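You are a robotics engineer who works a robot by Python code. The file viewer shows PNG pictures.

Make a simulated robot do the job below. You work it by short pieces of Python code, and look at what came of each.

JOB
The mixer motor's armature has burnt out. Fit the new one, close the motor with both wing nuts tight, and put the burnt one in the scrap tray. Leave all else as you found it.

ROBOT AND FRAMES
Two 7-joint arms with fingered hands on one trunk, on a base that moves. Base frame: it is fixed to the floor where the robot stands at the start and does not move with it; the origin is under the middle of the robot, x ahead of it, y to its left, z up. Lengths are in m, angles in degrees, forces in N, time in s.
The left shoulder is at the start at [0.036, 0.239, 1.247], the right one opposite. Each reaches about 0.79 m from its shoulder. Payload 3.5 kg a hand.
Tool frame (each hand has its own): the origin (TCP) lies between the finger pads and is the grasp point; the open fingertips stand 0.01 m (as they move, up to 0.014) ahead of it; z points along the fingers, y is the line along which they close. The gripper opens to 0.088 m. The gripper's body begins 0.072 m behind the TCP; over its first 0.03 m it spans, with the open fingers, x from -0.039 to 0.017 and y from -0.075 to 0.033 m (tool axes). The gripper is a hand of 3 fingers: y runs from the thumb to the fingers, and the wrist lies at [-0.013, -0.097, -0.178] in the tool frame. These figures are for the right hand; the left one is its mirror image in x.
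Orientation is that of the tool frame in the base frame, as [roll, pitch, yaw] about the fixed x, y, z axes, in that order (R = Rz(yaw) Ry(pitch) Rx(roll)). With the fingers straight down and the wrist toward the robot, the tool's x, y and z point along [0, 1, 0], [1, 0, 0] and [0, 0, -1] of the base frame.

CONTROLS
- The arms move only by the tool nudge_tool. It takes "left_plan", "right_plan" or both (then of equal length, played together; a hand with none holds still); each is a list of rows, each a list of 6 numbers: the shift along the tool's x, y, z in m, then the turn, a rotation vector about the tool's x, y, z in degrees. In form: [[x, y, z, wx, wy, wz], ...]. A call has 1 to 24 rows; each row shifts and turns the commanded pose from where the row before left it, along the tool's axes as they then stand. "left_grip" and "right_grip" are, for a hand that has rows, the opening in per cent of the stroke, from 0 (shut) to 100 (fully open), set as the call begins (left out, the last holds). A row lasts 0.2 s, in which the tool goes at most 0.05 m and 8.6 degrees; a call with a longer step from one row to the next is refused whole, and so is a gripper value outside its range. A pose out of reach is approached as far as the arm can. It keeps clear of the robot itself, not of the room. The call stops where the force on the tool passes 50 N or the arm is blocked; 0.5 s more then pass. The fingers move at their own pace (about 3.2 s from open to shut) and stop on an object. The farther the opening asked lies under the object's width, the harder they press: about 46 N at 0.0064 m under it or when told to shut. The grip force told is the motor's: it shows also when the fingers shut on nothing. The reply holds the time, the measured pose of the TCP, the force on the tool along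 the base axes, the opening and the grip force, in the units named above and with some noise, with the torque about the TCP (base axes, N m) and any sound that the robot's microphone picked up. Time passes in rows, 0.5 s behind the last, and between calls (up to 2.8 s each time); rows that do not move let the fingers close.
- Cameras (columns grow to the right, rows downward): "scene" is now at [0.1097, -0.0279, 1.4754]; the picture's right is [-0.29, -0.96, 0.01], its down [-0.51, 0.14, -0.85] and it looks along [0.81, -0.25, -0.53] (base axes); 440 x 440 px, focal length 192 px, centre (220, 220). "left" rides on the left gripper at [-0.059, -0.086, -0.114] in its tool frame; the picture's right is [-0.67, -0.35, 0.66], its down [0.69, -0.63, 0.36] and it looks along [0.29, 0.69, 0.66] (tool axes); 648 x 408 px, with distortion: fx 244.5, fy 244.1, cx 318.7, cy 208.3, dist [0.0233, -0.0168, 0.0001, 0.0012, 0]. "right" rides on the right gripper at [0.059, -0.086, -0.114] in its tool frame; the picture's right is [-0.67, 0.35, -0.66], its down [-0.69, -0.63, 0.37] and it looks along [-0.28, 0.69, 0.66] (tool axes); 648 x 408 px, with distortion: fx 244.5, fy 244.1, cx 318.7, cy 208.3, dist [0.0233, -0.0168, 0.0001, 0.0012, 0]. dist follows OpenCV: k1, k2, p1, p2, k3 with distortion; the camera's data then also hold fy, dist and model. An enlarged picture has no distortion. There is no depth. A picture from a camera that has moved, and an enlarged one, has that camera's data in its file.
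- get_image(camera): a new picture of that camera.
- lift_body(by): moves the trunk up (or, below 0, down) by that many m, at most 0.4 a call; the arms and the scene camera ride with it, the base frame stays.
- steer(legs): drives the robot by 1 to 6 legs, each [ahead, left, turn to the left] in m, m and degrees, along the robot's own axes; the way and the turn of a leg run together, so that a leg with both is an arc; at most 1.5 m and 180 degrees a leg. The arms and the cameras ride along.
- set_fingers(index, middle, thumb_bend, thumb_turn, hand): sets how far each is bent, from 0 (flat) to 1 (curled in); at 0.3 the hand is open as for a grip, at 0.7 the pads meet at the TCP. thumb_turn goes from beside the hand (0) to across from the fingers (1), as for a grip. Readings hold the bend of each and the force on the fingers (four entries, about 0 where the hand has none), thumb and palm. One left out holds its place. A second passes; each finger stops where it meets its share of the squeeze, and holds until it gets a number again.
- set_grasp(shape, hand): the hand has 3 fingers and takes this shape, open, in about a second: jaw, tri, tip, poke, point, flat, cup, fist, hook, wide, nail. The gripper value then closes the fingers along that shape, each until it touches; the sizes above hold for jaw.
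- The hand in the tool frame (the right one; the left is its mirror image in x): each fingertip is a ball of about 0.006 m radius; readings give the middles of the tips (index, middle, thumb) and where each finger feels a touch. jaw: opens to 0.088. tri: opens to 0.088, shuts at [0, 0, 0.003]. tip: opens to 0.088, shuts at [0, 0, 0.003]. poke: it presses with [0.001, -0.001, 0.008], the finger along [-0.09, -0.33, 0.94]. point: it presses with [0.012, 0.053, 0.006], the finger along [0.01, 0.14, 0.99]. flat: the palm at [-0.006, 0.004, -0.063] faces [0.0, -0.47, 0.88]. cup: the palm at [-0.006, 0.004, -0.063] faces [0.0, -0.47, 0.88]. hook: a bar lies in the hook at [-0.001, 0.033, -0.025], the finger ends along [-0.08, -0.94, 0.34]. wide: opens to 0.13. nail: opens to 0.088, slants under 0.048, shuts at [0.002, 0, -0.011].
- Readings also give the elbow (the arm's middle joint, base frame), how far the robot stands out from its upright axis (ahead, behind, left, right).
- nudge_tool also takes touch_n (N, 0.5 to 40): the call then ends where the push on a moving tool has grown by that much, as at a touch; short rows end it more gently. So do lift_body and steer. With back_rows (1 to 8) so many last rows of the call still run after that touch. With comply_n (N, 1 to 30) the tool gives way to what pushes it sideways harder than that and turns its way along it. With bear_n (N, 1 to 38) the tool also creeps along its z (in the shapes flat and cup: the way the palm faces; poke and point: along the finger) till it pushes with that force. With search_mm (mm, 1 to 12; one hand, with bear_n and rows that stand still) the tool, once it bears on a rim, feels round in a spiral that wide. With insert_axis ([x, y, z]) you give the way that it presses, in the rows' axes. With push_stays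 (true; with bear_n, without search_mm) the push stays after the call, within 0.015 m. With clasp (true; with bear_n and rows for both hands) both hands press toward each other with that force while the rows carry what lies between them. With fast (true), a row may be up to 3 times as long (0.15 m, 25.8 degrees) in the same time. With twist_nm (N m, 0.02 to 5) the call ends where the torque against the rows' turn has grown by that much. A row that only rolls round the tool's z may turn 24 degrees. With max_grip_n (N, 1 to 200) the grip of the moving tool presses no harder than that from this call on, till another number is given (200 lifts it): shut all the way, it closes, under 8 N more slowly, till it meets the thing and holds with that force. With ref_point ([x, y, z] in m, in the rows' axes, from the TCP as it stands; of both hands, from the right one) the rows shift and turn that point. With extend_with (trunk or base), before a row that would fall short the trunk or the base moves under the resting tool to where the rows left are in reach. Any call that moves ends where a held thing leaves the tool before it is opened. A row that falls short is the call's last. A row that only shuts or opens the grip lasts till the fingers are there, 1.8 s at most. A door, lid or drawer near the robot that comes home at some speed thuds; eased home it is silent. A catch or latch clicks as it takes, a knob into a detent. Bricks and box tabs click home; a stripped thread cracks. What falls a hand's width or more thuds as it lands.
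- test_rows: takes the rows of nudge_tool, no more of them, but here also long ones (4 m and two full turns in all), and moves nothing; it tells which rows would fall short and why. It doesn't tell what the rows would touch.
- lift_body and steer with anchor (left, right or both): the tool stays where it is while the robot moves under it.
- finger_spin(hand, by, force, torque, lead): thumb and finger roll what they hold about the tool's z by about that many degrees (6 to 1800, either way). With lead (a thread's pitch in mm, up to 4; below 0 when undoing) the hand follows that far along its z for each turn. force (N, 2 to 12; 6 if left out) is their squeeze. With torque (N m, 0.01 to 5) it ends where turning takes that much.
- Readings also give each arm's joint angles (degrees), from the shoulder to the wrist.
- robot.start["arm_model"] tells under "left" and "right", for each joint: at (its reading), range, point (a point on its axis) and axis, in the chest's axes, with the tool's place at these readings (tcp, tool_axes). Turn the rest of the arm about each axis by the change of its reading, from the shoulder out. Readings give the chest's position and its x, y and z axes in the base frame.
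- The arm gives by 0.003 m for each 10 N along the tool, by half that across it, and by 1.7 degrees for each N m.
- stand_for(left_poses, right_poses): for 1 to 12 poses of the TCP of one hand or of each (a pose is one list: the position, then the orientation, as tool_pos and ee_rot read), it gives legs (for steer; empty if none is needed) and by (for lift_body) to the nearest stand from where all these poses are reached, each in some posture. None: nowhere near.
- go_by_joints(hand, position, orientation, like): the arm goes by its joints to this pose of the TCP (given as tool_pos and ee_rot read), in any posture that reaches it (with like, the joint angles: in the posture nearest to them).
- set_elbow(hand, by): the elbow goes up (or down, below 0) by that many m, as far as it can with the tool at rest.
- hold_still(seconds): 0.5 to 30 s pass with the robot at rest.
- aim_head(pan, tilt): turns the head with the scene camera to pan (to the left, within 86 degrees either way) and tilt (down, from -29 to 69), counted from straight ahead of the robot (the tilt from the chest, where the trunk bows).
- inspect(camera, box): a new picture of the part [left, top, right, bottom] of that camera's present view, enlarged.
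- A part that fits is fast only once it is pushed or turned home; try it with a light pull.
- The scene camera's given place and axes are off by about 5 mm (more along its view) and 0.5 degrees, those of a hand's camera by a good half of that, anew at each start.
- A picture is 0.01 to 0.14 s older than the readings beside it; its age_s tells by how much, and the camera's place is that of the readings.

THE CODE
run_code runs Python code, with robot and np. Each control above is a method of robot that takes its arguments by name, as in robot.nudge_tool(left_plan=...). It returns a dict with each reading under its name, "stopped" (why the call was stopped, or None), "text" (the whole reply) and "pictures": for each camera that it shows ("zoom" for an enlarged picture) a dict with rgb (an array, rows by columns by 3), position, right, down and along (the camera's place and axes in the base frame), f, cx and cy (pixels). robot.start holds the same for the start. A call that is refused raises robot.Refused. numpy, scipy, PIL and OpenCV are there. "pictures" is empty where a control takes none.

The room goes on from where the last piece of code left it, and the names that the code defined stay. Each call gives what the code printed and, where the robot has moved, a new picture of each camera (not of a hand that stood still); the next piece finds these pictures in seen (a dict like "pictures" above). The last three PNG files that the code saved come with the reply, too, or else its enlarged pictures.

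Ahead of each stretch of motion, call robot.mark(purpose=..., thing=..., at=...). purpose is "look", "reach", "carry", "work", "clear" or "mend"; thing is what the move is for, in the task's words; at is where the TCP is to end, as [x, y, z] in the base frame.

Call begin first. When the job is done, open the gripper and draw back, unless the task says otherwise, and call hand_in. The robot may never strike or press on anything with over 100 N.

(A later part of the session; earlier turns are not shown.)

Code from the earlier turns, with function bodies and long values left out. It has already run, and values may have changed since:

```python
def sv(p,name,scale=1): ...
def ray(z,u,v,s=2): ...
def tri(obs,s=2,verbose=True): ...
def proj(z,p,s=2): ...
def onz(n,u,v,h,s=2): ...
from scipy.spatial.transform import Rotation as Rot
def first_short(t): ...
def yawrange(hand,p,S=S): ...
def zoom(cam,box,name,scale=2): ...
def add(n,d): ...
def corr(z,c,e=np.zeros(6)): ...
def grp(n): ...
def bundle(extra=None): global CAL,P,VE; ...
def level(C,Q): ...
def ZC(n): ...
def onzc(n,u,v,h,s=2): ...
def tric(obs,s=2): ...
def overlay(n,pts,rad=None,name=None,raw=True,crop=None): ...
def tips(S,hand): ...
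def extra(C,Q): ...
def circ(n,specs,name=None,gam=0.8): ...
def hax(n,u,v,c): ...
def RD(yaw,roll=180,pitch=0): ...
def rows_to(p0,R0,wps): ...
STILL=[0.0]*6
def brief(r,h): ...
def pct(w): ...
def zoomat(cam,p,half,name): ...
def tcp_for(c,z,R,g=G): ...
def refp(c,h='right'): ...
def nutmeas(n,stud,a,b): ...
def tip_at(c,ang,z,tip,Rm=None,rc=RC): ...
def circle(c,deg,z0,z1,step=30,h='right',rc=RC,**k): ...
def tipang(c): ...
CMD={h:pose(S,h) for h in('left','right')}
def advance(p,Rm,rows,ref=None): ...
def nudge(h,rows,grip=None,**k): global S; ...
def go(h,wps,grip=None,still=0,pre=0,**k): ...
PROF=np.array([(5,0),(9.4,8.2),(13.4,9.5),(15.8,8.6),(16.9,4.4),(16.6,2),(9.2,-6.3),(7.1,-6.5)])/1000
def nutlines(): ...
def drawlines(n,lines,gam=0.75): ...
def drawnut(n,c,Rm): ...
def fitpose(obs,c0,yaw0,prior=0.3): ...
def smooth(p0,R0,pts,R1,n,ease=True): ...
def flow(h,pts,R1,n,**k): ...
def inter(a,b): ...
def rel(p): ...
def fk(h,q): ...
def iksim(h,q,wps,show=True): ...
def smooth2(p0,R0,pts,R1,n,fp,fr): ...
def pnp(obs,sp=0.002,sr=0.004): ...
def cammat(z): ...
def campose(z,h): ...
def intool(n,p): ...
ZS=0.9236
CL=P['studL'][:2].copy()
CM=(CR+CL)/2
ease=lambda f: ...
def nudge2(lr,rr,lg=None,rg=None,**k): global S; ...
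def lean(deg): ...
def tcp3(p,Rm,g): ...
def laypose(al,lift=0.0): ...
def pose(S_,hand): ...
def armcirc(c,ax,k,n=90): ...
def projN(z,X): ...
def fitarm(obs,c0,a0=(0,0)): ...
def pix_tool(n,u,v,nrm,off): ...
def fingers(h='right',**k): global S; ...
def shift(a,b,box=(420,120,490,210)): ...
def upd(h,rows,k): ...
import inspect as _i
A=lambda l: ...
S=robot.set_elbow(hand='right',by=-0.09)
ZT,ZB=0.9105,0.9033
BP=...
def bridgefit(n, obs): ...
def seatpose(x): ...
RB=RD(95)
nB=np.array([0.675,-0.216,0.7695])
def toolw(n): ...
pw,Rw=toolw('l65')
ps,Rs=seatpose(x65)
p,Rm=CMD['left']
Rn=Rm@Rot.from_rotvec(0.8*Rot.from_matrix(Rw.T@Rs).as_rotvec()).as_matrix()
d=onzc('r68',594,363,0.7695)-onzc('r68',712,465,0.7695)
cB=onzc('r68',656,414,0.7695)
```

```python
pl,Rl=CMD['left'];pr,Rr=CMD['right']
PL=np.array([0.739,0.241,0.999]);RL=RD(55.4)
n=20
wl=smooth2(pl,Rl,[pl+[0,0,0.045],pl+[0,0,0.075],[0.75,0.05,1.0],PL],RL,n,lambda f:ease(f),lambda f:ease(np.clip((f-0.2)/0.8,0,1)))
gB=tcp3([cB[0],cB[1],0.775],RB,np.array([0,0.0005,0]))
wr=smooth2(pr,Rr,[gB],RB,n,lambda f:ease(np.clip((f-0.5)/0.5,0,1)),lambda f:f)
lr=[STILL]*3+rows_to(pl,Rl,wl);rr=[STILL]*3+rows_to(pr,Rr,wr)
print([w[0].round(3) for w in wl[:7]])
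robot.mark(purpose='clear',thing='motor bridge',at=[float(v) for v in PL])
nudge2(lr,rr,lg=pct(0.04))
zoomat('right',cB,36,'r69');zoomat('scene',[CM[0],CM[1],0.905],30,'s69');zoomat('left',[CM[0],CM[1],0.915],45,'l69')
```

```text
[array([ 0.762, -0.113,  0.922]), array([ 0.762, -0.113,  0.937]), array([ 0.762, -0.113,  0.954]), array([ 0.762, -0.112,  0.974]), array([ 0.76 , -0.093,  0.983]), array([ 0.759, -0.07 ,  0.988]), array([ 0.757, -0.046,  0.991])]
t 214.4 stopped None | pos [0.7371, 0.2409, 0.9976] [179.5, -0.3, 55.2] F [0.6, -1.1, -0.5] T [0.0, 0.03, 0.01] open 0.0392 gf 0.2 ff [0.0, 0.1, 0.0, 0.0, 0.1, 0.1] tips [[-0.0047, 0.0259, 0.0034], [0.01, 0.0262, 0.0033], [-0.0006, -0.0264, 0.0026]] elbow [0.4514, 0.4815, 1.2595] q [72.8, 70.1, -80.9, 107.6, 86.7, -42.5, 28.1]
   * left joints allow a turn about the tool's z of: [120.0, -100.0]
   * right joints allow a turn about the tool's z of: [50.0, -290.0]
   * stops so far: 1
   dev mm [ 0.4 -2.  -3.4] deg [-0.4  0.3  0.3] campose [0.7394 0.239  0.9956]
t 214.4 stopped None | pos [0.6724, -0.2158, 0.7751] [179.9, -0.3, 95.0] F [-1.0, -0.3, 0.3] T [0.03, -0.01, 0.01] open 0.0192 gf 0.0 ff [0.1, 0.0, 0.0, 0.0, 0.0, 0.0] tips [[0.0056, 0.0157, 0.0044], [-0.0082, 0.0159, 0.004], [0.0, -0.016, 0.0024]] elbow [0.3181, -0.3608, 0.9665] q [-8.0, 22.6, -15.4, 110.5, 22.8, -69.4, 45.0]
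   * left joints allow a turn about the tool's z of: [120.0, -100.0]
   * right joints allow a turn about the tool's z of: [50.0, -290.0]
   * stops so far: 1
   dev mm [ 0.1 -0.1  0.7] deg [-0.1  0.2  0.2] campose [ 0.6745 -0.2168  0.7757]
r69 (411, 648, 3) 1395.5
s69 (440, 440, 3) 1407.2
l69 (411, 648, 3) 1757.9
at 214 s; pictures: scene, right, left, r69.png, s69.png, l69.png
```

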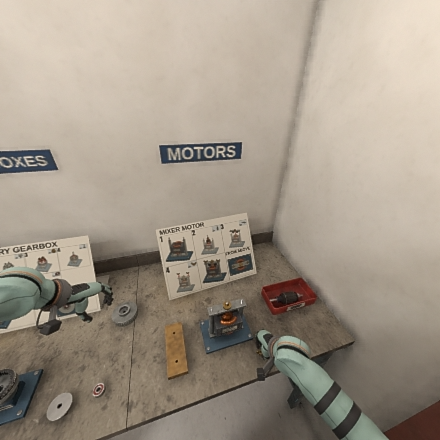

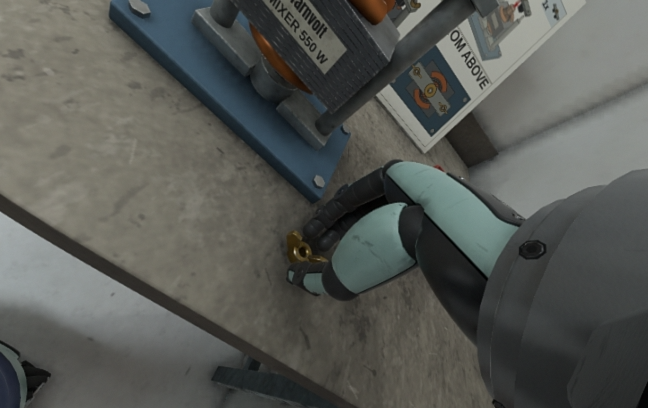

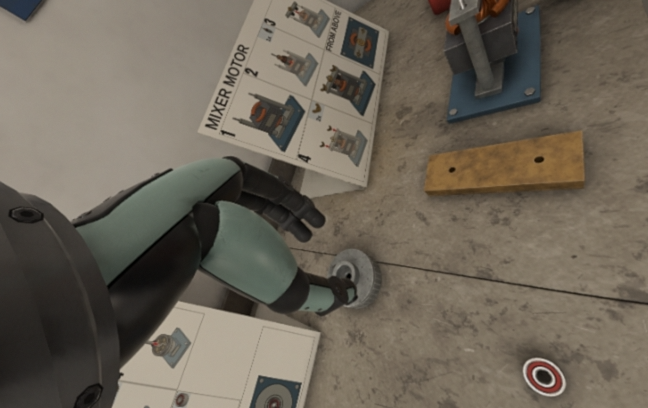

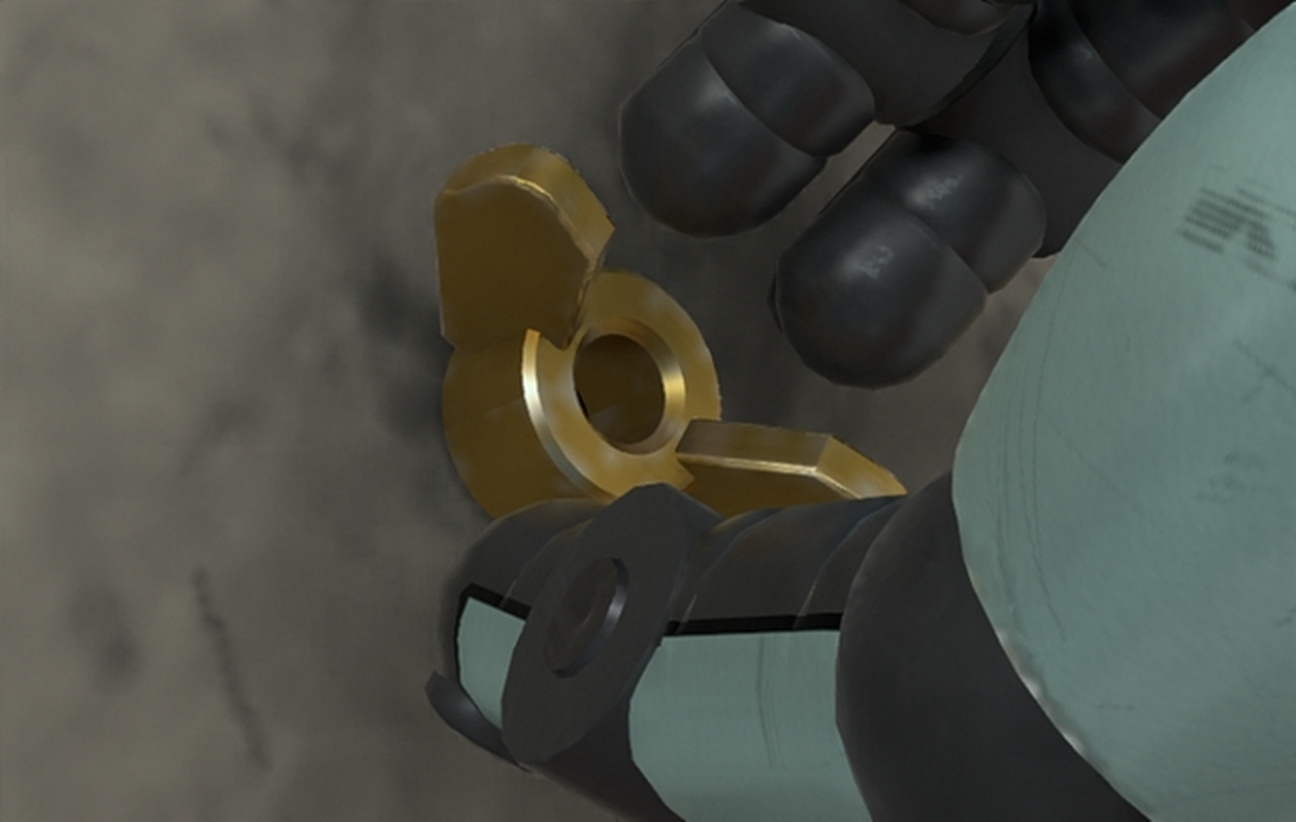

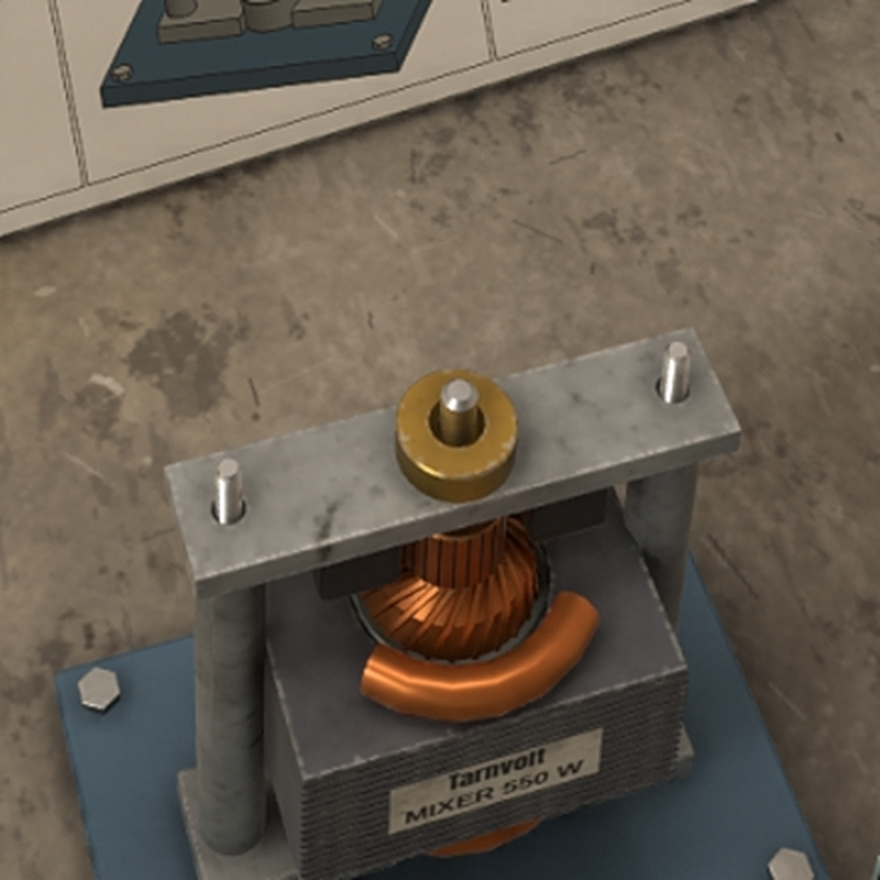

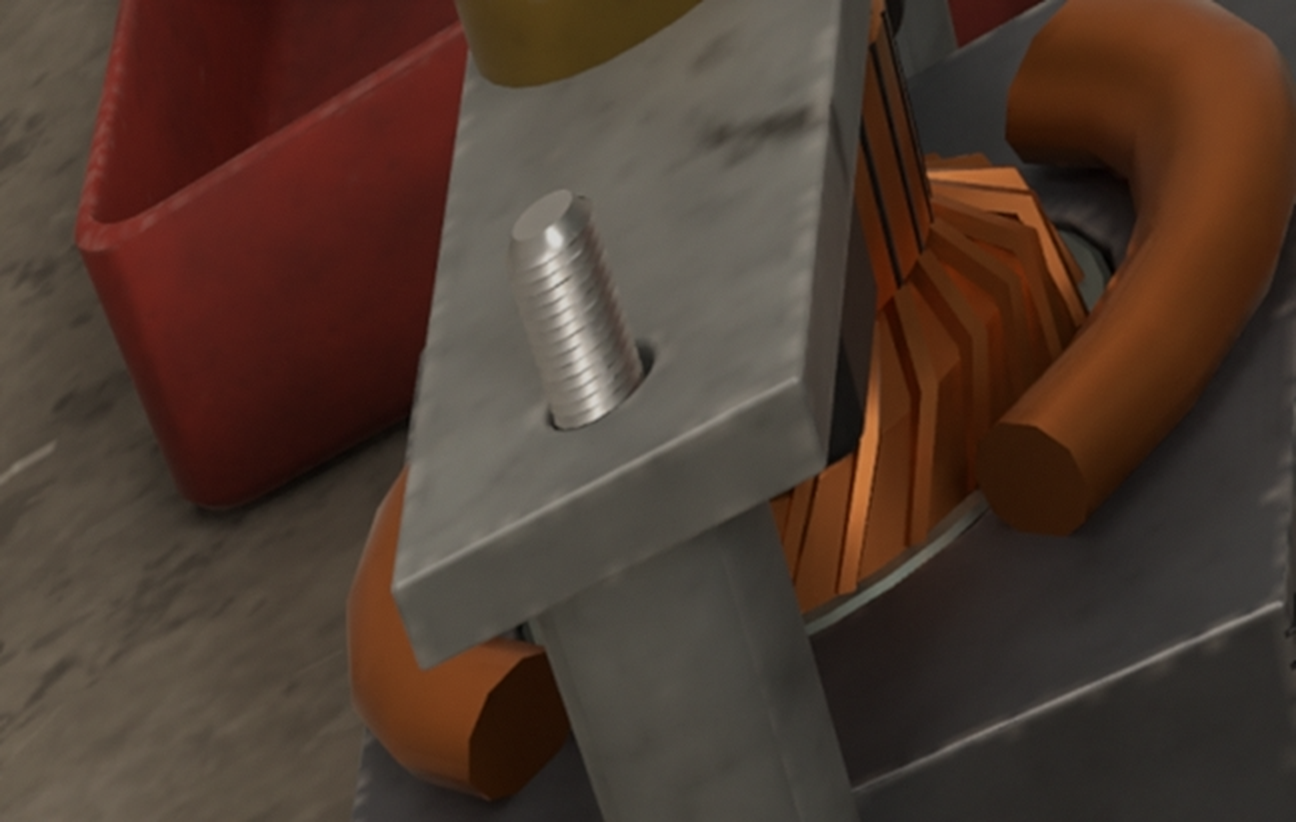

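```python
print(tric([('r68',656,414),('r69',629,386)]))
def nutfit(n,c0,yaw,hole,a1,a2,b1,b2,rootb=None):
    # a1,a2: +x wing shoulder corners (near thumb side first); b1,b2: -x wing shoulder corners
    obs=[(n,(0,0,0),hole),(n,(9.4,1.5,8.2),a1),(n,(9.4,-1.5,8.2),a2),(n,(-9.4,1.5,8.2),b1),(n,(-9.4,-1.5,8.2),b2)]
    obs=[o for o in obs if o[2] is not None]
    return obs
c9,R9=fitpose(nutfit('r69',cB,95,(629,386),(591,266),(615,228),(817,470),(830,434)),cB,95,prior=0.01)
print(intool('r69',c9),intool('r69',onzc('r69',629,386,0.7695)))
drawnut('r69',c9,R9)
```

```text
(array([ 0.6731, -0.2153,  0.7728]), [np.float64(0.3), np.float64(0.3)])
c [ 0.6782 -0.2177  0.7663] axis [-0.0001 -0.001   1.    ] tilt 0.1 yaw 94.9 res [-0.  1.  1. -1. -2. -0. -2.  2.  3. -2.]
[-0.0013  0.0036  0.0094] [0.0003 0.0013 0.0062]
at 214 s; pictures: n_r69.png
```

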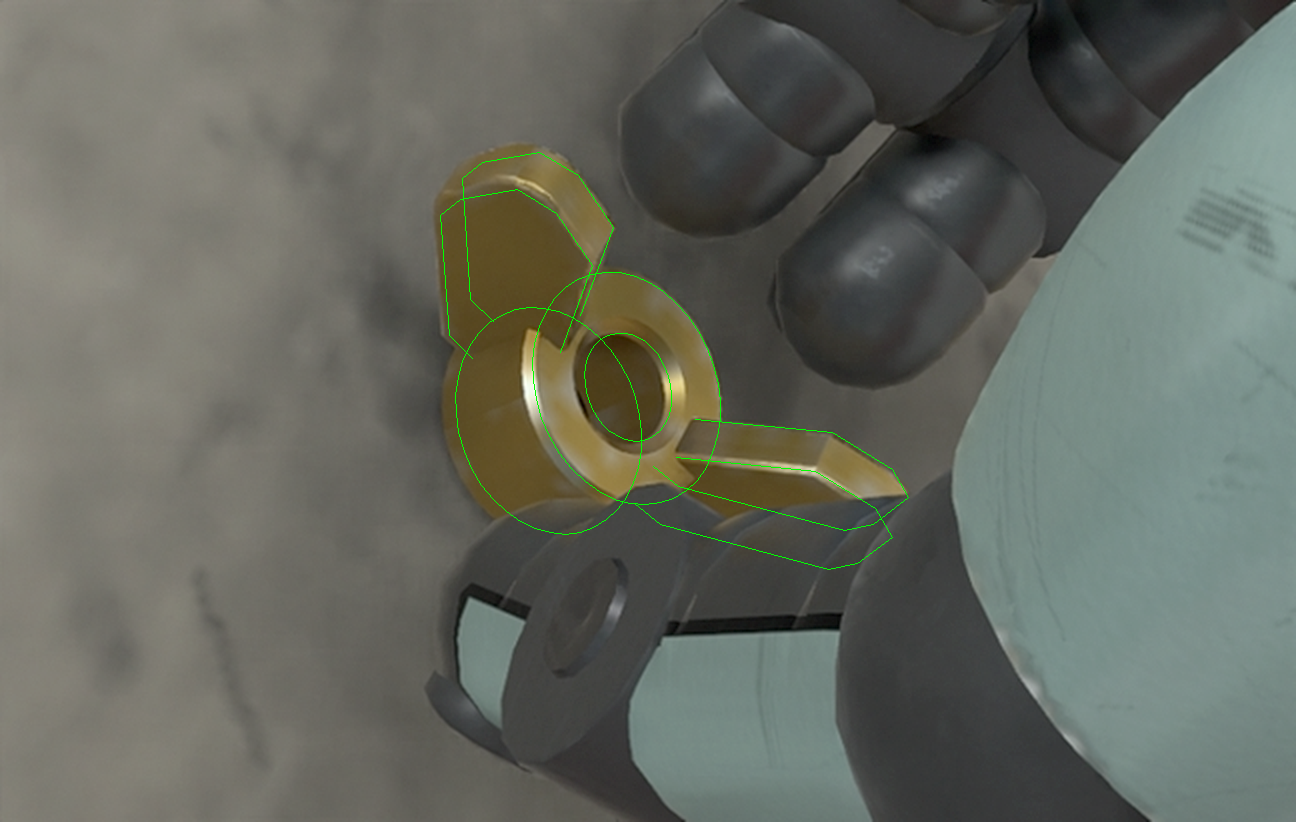

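```python
robot.mark(purpose='reach',thing='wing nut',at=[float(cB[0]),float(cB[1]),0.770])
nudge('right',[[0.0002,0.0004,0.002,0,0,0],[0.0001,0.0003,0.002,0,0,0]]+[[0,0,0.001,0,0,0]]*3,touch_n=2.5)
zoom('right',[270,215,342,287],'r70')
for zz in(0,0.001,0.002):print(pix_tool('r69',629,386,[0,0,1],zz+0.005))
```

```text
t 216.1 stopped stopped in row 5 (right hand): the force on the tool changed by as much as was asked; the commanded pose now lies on the row's line, as far along as the tool got | pos [0.6752, -0.216, 0.7699] [179.8, -0.3, 95.0] F [0.2, -0.5, 1.0] T [0.0, -0.04, -0.01] open 0.0194 gf 0.0 ff [1.0, 0.2, 0.1, 0.0, 0.1, 0.1] tips [[0.0056, 0.0157, 0.0044], [-0.0093, 0.0158, 0.003], [0.0, -0.016, 0.0024]] elbow [0.3177, -0.3633, 0.9631] q [-7.8, 22.4, -15.7, 109.3, 22.0, -68.2, 44.8]
   * right_touch: [[0.008, 0.0164, 0.01], -, -]
   * right joints allow a turn about the tool's z of: [50.0, -290.0]
   * stops so far: 1
   * stopped in row 5 (right hand): the force on the tool changed by as much as was asked; the commanded pose now lies on the row's line, as far along as the tool got
   dev mm [ 0.3 -0.9  0.8] deg [-0.1  0.1  0. ] campose [ 0.6753 -0.2173  0.769 ]
r70 (411, 648, 3) 1395.5
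[0.0008 0.0004 0.005 ]
[0.0004 0.0012 0.006 ]
[-0.0001  0.0019  0.007 ]
at 216 s; pictures: scene, right, r70.png
```

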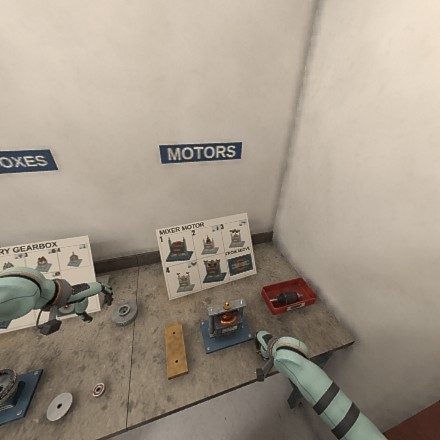

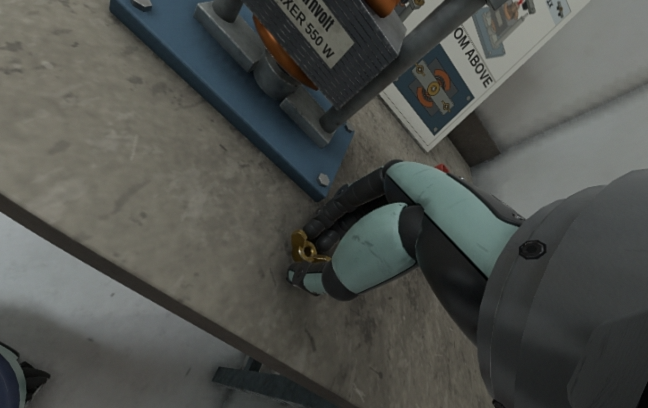

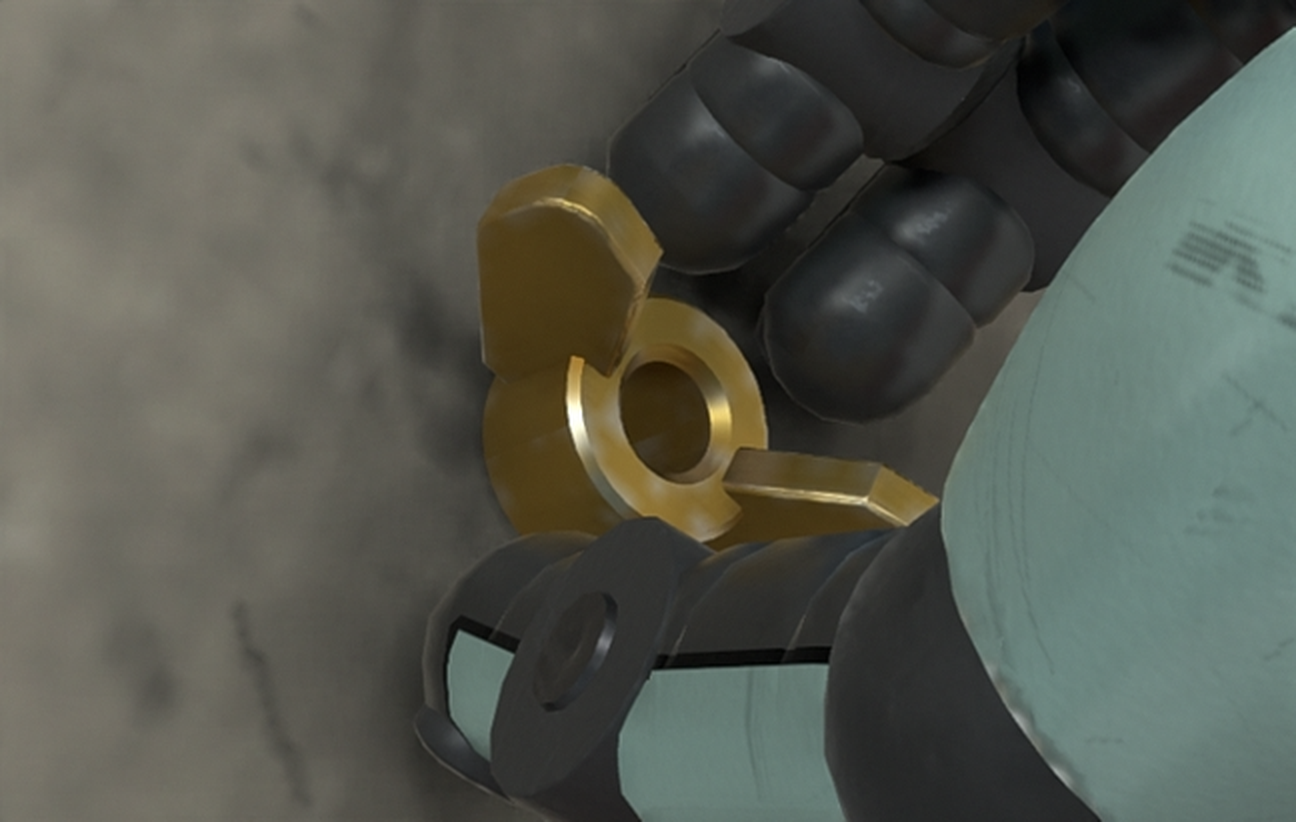

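```python
for zz in(-0.0005,0.001,0.002):print(pix_tool('r70',677,414,[0,0,1],zz))
g=pix_tool('r70',677,414,[0,0,1],0.0)
assert abs(g[0])<0.002 and abs(g[1]-0.0005)<0.002
nudge('right',[[0,0,-0.0003,0,0,0]]+[STILL]*3,grip=0,max_grip_n=8)
zoom('right',[270,215,342,287],'r71')
```

```text
[ 0.0003 -0.0006 -0.0005]
[-0.0004  0.0006  0.001 ]
[-0.0009  0.0013  0.002 ]
t 218.1 stopped None | pos [0.6743, -0.2169, 0.7707] [179.9, -0.3, 95.0] F [0.1, -0.6, 0.5] T [0.02, -0.02, 0.0] open 0.0041 gf 7.0 ff [5.2, 2.7, 0.0, 0.0, 6.5, 0.1] tips [[0.0043, 0.0087, 0.0041], [-0.0095, 0.0065, 0.003], [0.0001, -0.0122, 0.0037]] elbow [0.3177, -0.3633, 0.9631] q [-7.8, 22.5, -15.6, 109.4, 22.3, -68.3, 44.7]
   * left_mean force: [-0.24, -0.3, 0.0]
   * right_mean force: [0.01, 0.39, 1.02]
   * right_touch: [[0.0035, 0.0049, 0.0037], [-0.0055, 0.0035, 0.0029], [-0.0005, -0.0072, 0.0031]]
   * right joints allow a turn about the tool's z of: [50.0, -290.0]
   * stops so far: 1
   dev mm [-0.3  0.6  1.2] deg [-0. -0. -0.] campose [ 0.6751 -0.2167  0.7706]
r71 (411, 648, 3) 1395.5
at 218 s; pictures: scene, right, r71.png
```

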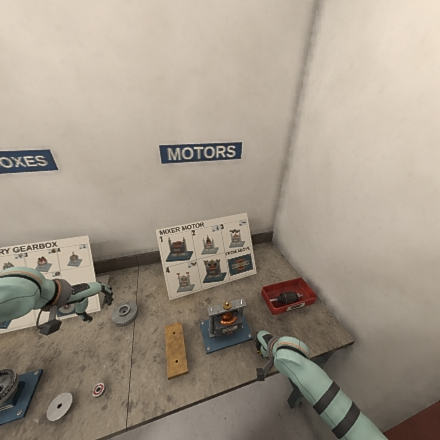

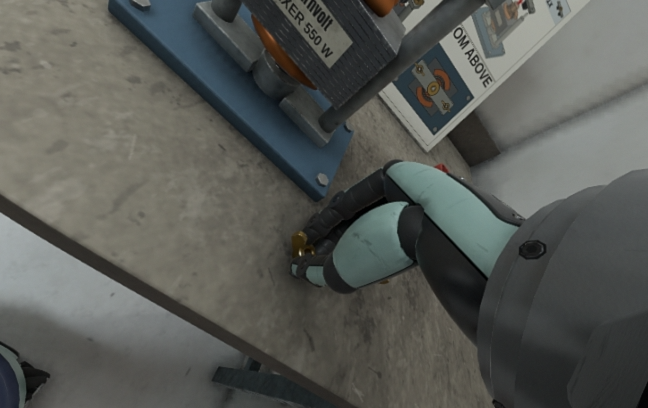

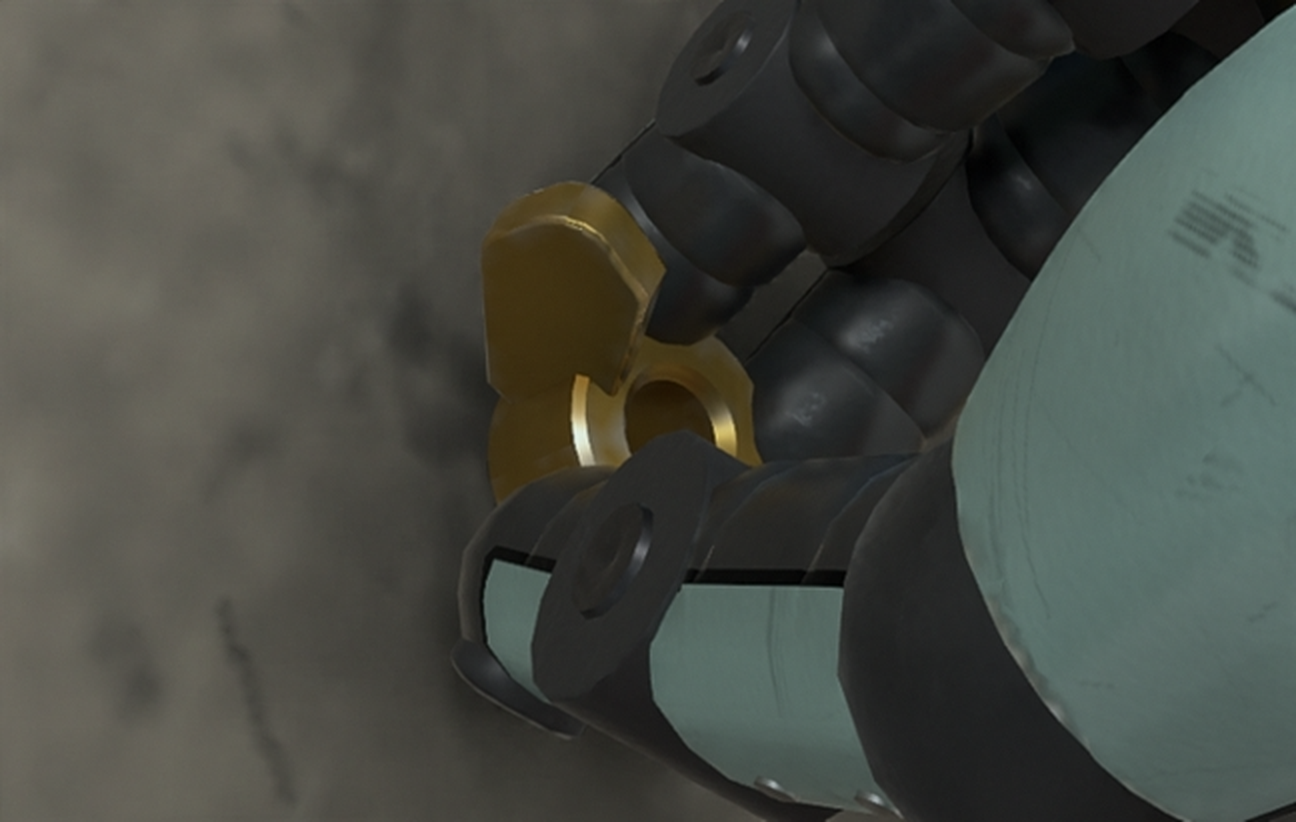

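```python
g=pix_tool('r71',683,432,[0,0,1],0.0005);print(g)
pr,Rr=CMD['right']
R1=RD(168.6)
tg=tcp3([CL[0],CL[1],0.9365],R1,g)
n=18
wr=smooth2(pr,Rr,[pr+[0,0,0.06],[0.68,-0.18,0.95],tg+[0,0,0.035],tg],R1,n,lambda f:0.25*f+0.75*(3*f**2-2*f**3),lambda f:ease(np.clip((f-0.1)/0.8,0,1)))
for w in wr:print(w[0])
rr=rows_to(pr,Rr,wr)
o=iksim('right',S['right_joint angles'],wr+[(tg-[0,0,0.013],R1,1)]+[(tg-[0,0,0.013],RD(168.6-a),1) for a in range(10,121,10)])
print([x[0].round(0) for x in o[-13::3]])
print(robot.test_rows(right_plan=rr+[[0,0,0.013,0,0,0]]+[[0,0,0,0,0,24]]*5)['text'])
```

```text
[-0.001  -0.0005  0.0005]
[ 0.6753 -0.217   0.7765]
[ 0.6753 -0.2167  0.7873]
[ 0.6754 -0.2158  0.8015]
[ 0.6756 -0.214   0.8187]
[ 0.676  -0.211   0.8383]
[ 0.6766 -0.2067  0.8597]
[ 0.6773 -0.2008  0.8823]
[ 0.6789 -0.1928  0.9052]
[ 0.6835 -0.1804  0.9261]
[ 0.6914 -0.1637  0.9427]
[ 0.7017 -0.1446  0.9537]
[ 0.7129 -0.1252  0.9599]
[ 0.724  -0.1067  0.963 ]
[ 0.7342 -0.0897  0.9635]
[ 0.7429 -0.0751  0.9605]
[ 0.7491 -0.0648  0.9531]
[ 0.7516 -0.0607  0.9437]
[ 0.752 -0.06   0.937]
elbow rel y min -0.435 last [ 0.4561 -0.1543  0.9826] q [  26.  -10.  -17.   97.   11. -135.  111.]
[array([ 34.,  31., -27.,  95.,  90., -90.,  -6.]), array([ 29.,  28., -27., 106.,  65., -89.,  28.]), array([  25.,   19.,  -27.,  110.,   45., -104.,   61.]), array([  24.,    5.,  -24.,  107.,   27., -122.,   88.]), array([  26.,  -10.,  -17.,   97.,   11., -135.,  111.])]
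every row is in reach
right fingertips at the last pose, as now bent (base frame): [[0.76, -0.061, 0.92], [0.75, -0.07, 0.921], [0.742, -0.051, 0.921]]
at 218 s; pictures: scene
```

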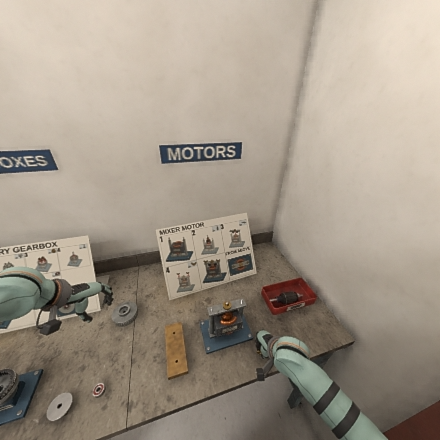

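```python
n=20
wr=smooth2(pr,Rr,[pr+[0,0,0.06],[0.68,-0.18,0.95],tg+[0,0,0.04],tg],R1,n,lambda f:0.25*f+0.75*(3*f**2-2*f**3),lambda f:ease(np.clip((f-0.4)/0.58,0,1)))
o=iksim('right',S['right_joint angles'],wr)
assert min(rel(e)[1] for _,e in o)>-0.42
robot.mark(purpose='carry',thing='wing nut',at=[float(tg[0]),float(tg[1]),0.923])
go('right',wr)
zoom('right',[270,215,342,287],'r72');zoomat('scene',[CL[0],CL[1],0.925],18,'s72');zoomat('left',[CL[0],CL[1],0.925],40,'l72')
```

```text
elbow rel y min -0.345 last [ 0.5189 -0.299   1.0086] q [  31.   20.  -14.   96.   88. -107.   -4.]
t 222.5 stopped None | pos [0.7522, -0.0583, 0.9384] [-179.9, 0.0, 168.7] F [-0.7, -0.3, 0.8] T [-0.03, -0.01, -0.01] open 0.0051 gf 7.9 ff [6.8, 3.1, 0.1, 0.0, 8.1, 0.0] tips [[0.0043, 0.0087, 0.0041], [-0.0107, 0.0071, 0.003], [-0.0007, -0.0109, 0.0017]] elbow [0.5181, -0.2993, 1.0095] q [31.0, 19.5, -14.1, 97.6, 87.6, -107.8, -2.9]
   * right_touch: [[0.0023, 0.0051, 0.0027], [-0.0066, 0.0042, 0.0028], [-0.0007, -0.0073, 0.0014]]
   * right joints allow a turn about the tool's z of: [90.0, -230.0]
   * stops so far: 1
   dev mm [-1.2  1.8  0. ] deg [ 0.1 -0.1 -0.1] campose [ 0.7508 -0.0582  0.937 ]
r72 (411, 648, 3) 1395.5
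s72 (440, 440, 3) 2345.3
l72 (411, 648, 3) 1980.1
at 223 s; pictures: scene, right, r72.png, s72.png, l72.png
```

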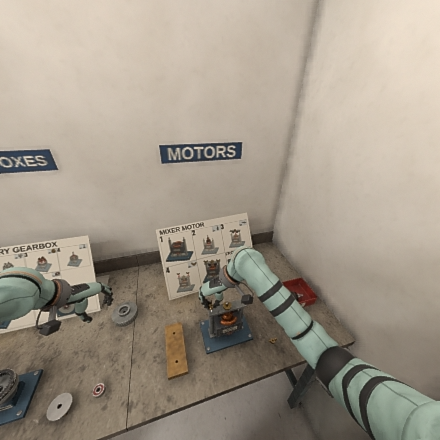

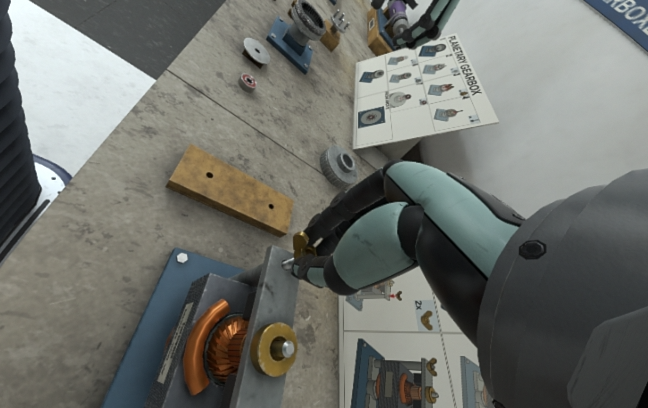

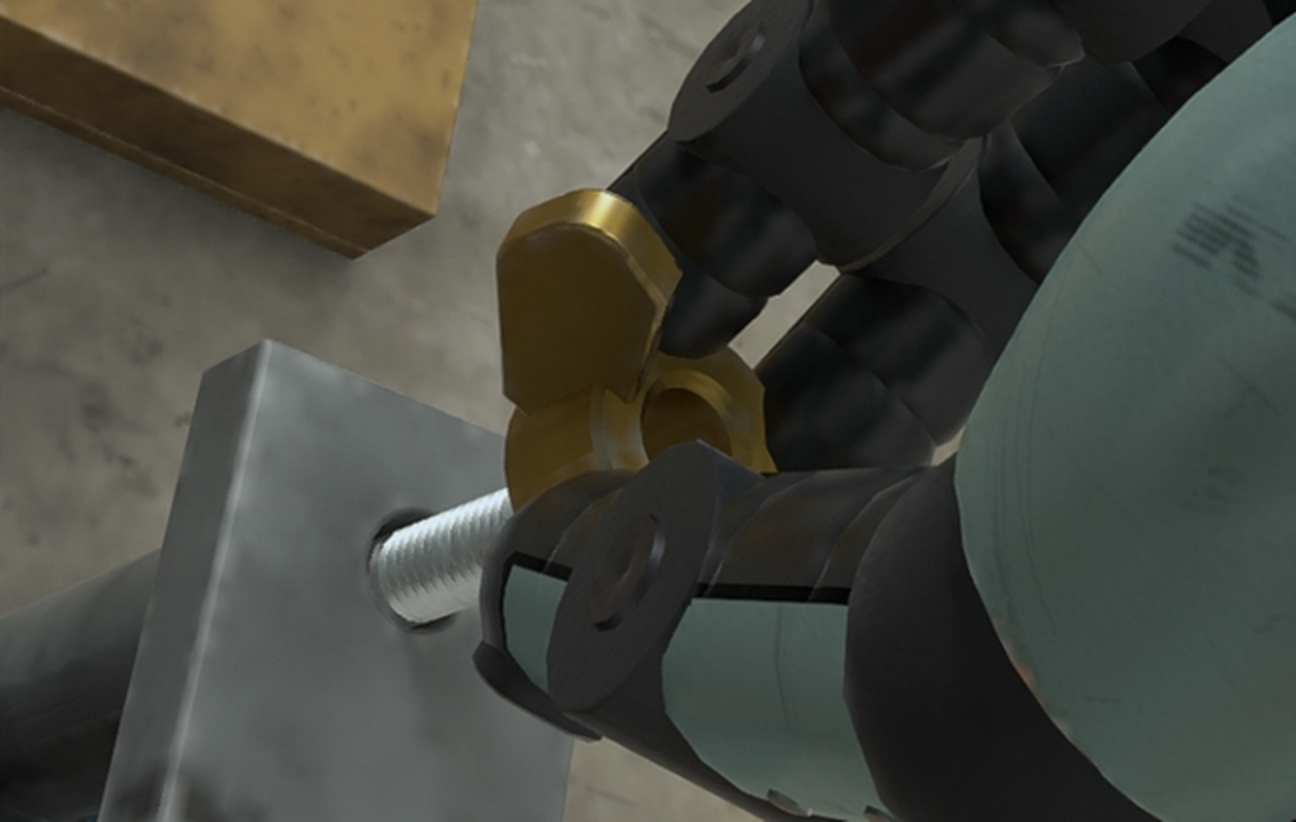

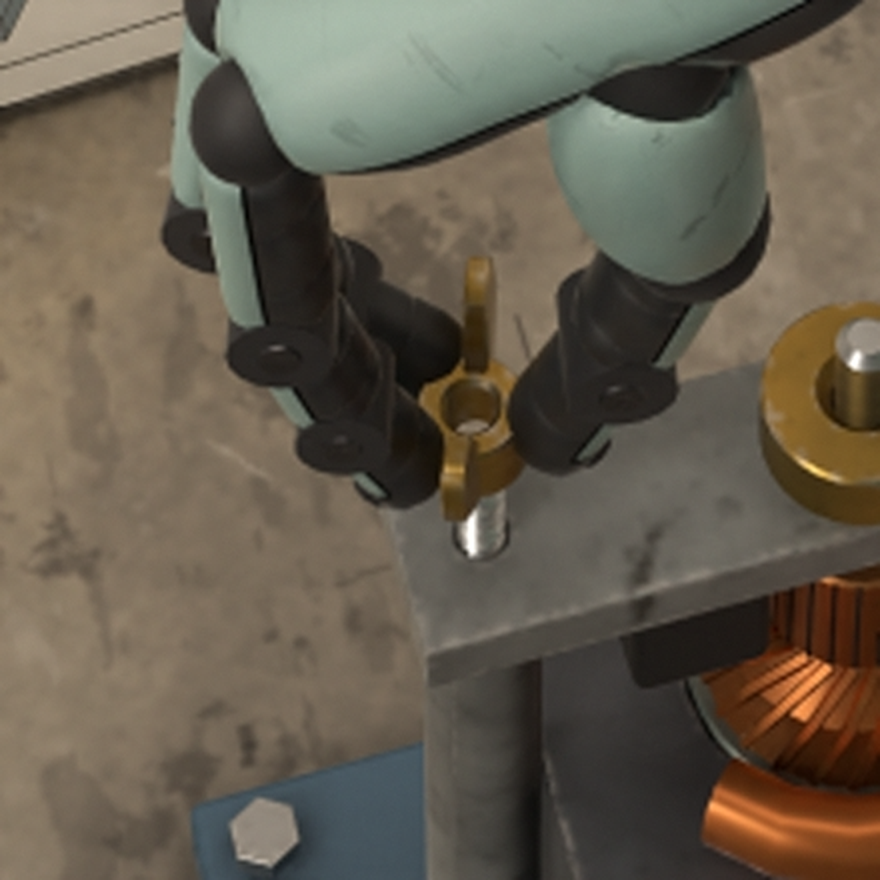

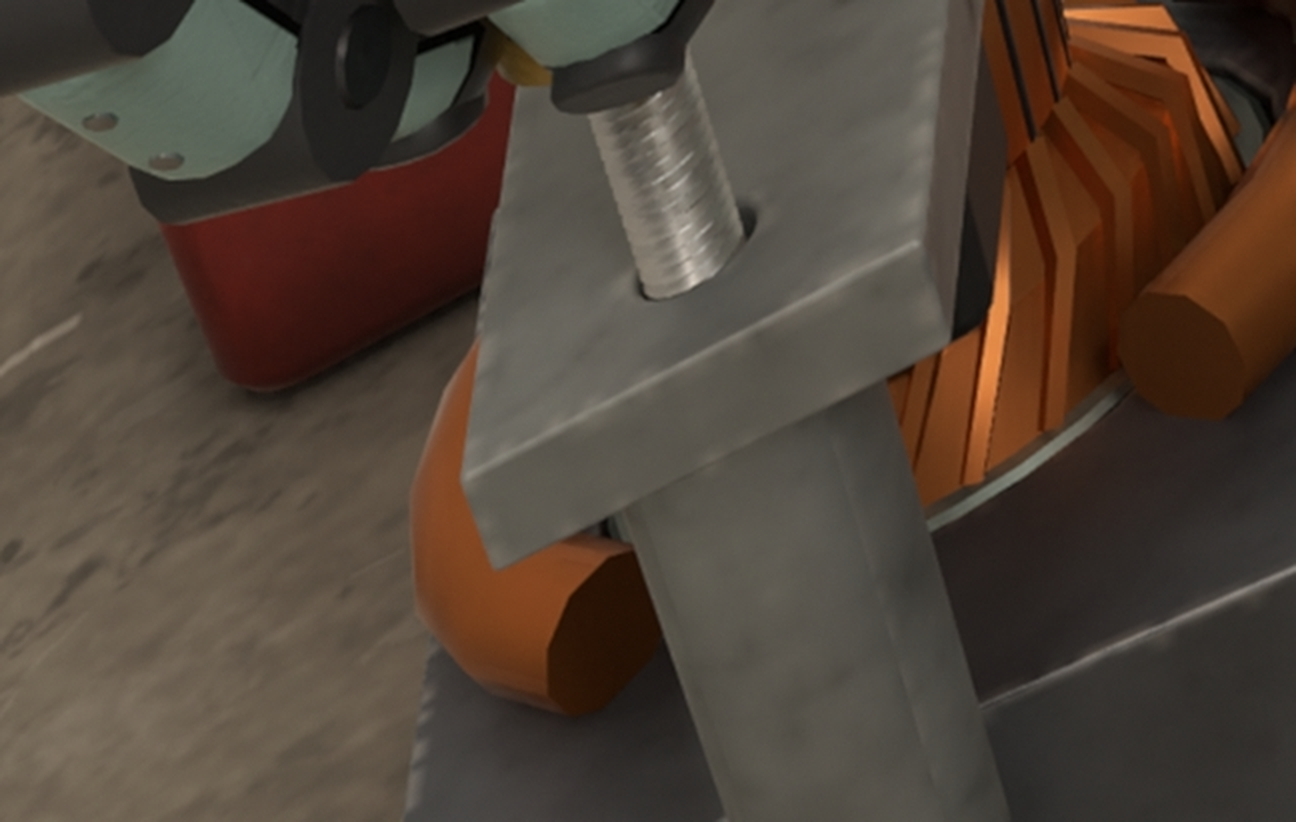

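```python
sb=np.array([CL[0],CL[1],ZT])
print(pnp([(sb,'r72',(413,574)),(BP['FLt'],'r72',(266,341)),(BP['FLb'],'r72',(203,374))]))
print(pnp([(sb,'s72',(483,537)),('shaft','s72',(861,336)),('boltBL','s72',(264,831)),(BP['FLt'],'s72',(428,657))]))
c,e=tric([('r72',699,442),('s72',471,403)]);print(c,e,c[:2]-CL)
c9,R9=fitpose([('r72',(0,0,0),(699,442)),('s72',(0,0,0),(471,403)),('r72',(9.4,1.5,8.2),(659,313)),('r72',(9.4,-1.5,8.2),(684,273)),('r72',(5,1.5,0),(631,403)),('r72',(9.2,1.5,-6.3),(505,395)),('s72',(-15.8,0,8.6),(479,260)),('s72',(16.9,0,4.4),(453,517))],c,168.6)
print(c9[:2]-CL,intool('r72',c9),intool('r72',c))
drawnut('r72',c9,R9);drawnut('s72',c9,R9)
circ('r72',[(CL,ZT,0.003),(CL,ZT+0.005,0.003),(CL,ZS,0.003)])
```

```text
[-0.0001  0.0005 -0.0015  0.007  -0.0016 -0.0239]
[ 0.0032 -0.0017  0.0023 -0.0031 -0.0014  0.004 ]
[ 0.7514 -0.0603  0.9396] [np.float64(0.2), np.float64(0.2)] [-0.0015  0.0004]
c [ 0.7517 -0.06    0.9388] axis [-0.0413  0.0279  0.9988] tilt 2.9 yaw 168.8 res [-0.  2. -2.  4.  2. -2. -2. -1. -5.  4.  3. -3. -2. -7.  2. -3.]
[-0.0012  0.0007] [-0.0017 -0.0012 -0.0006] [-0.0015 -0.0015 -0.0014]
at 223 s; pictures: n_r72.png, n_s72.png, c_r72.png
```

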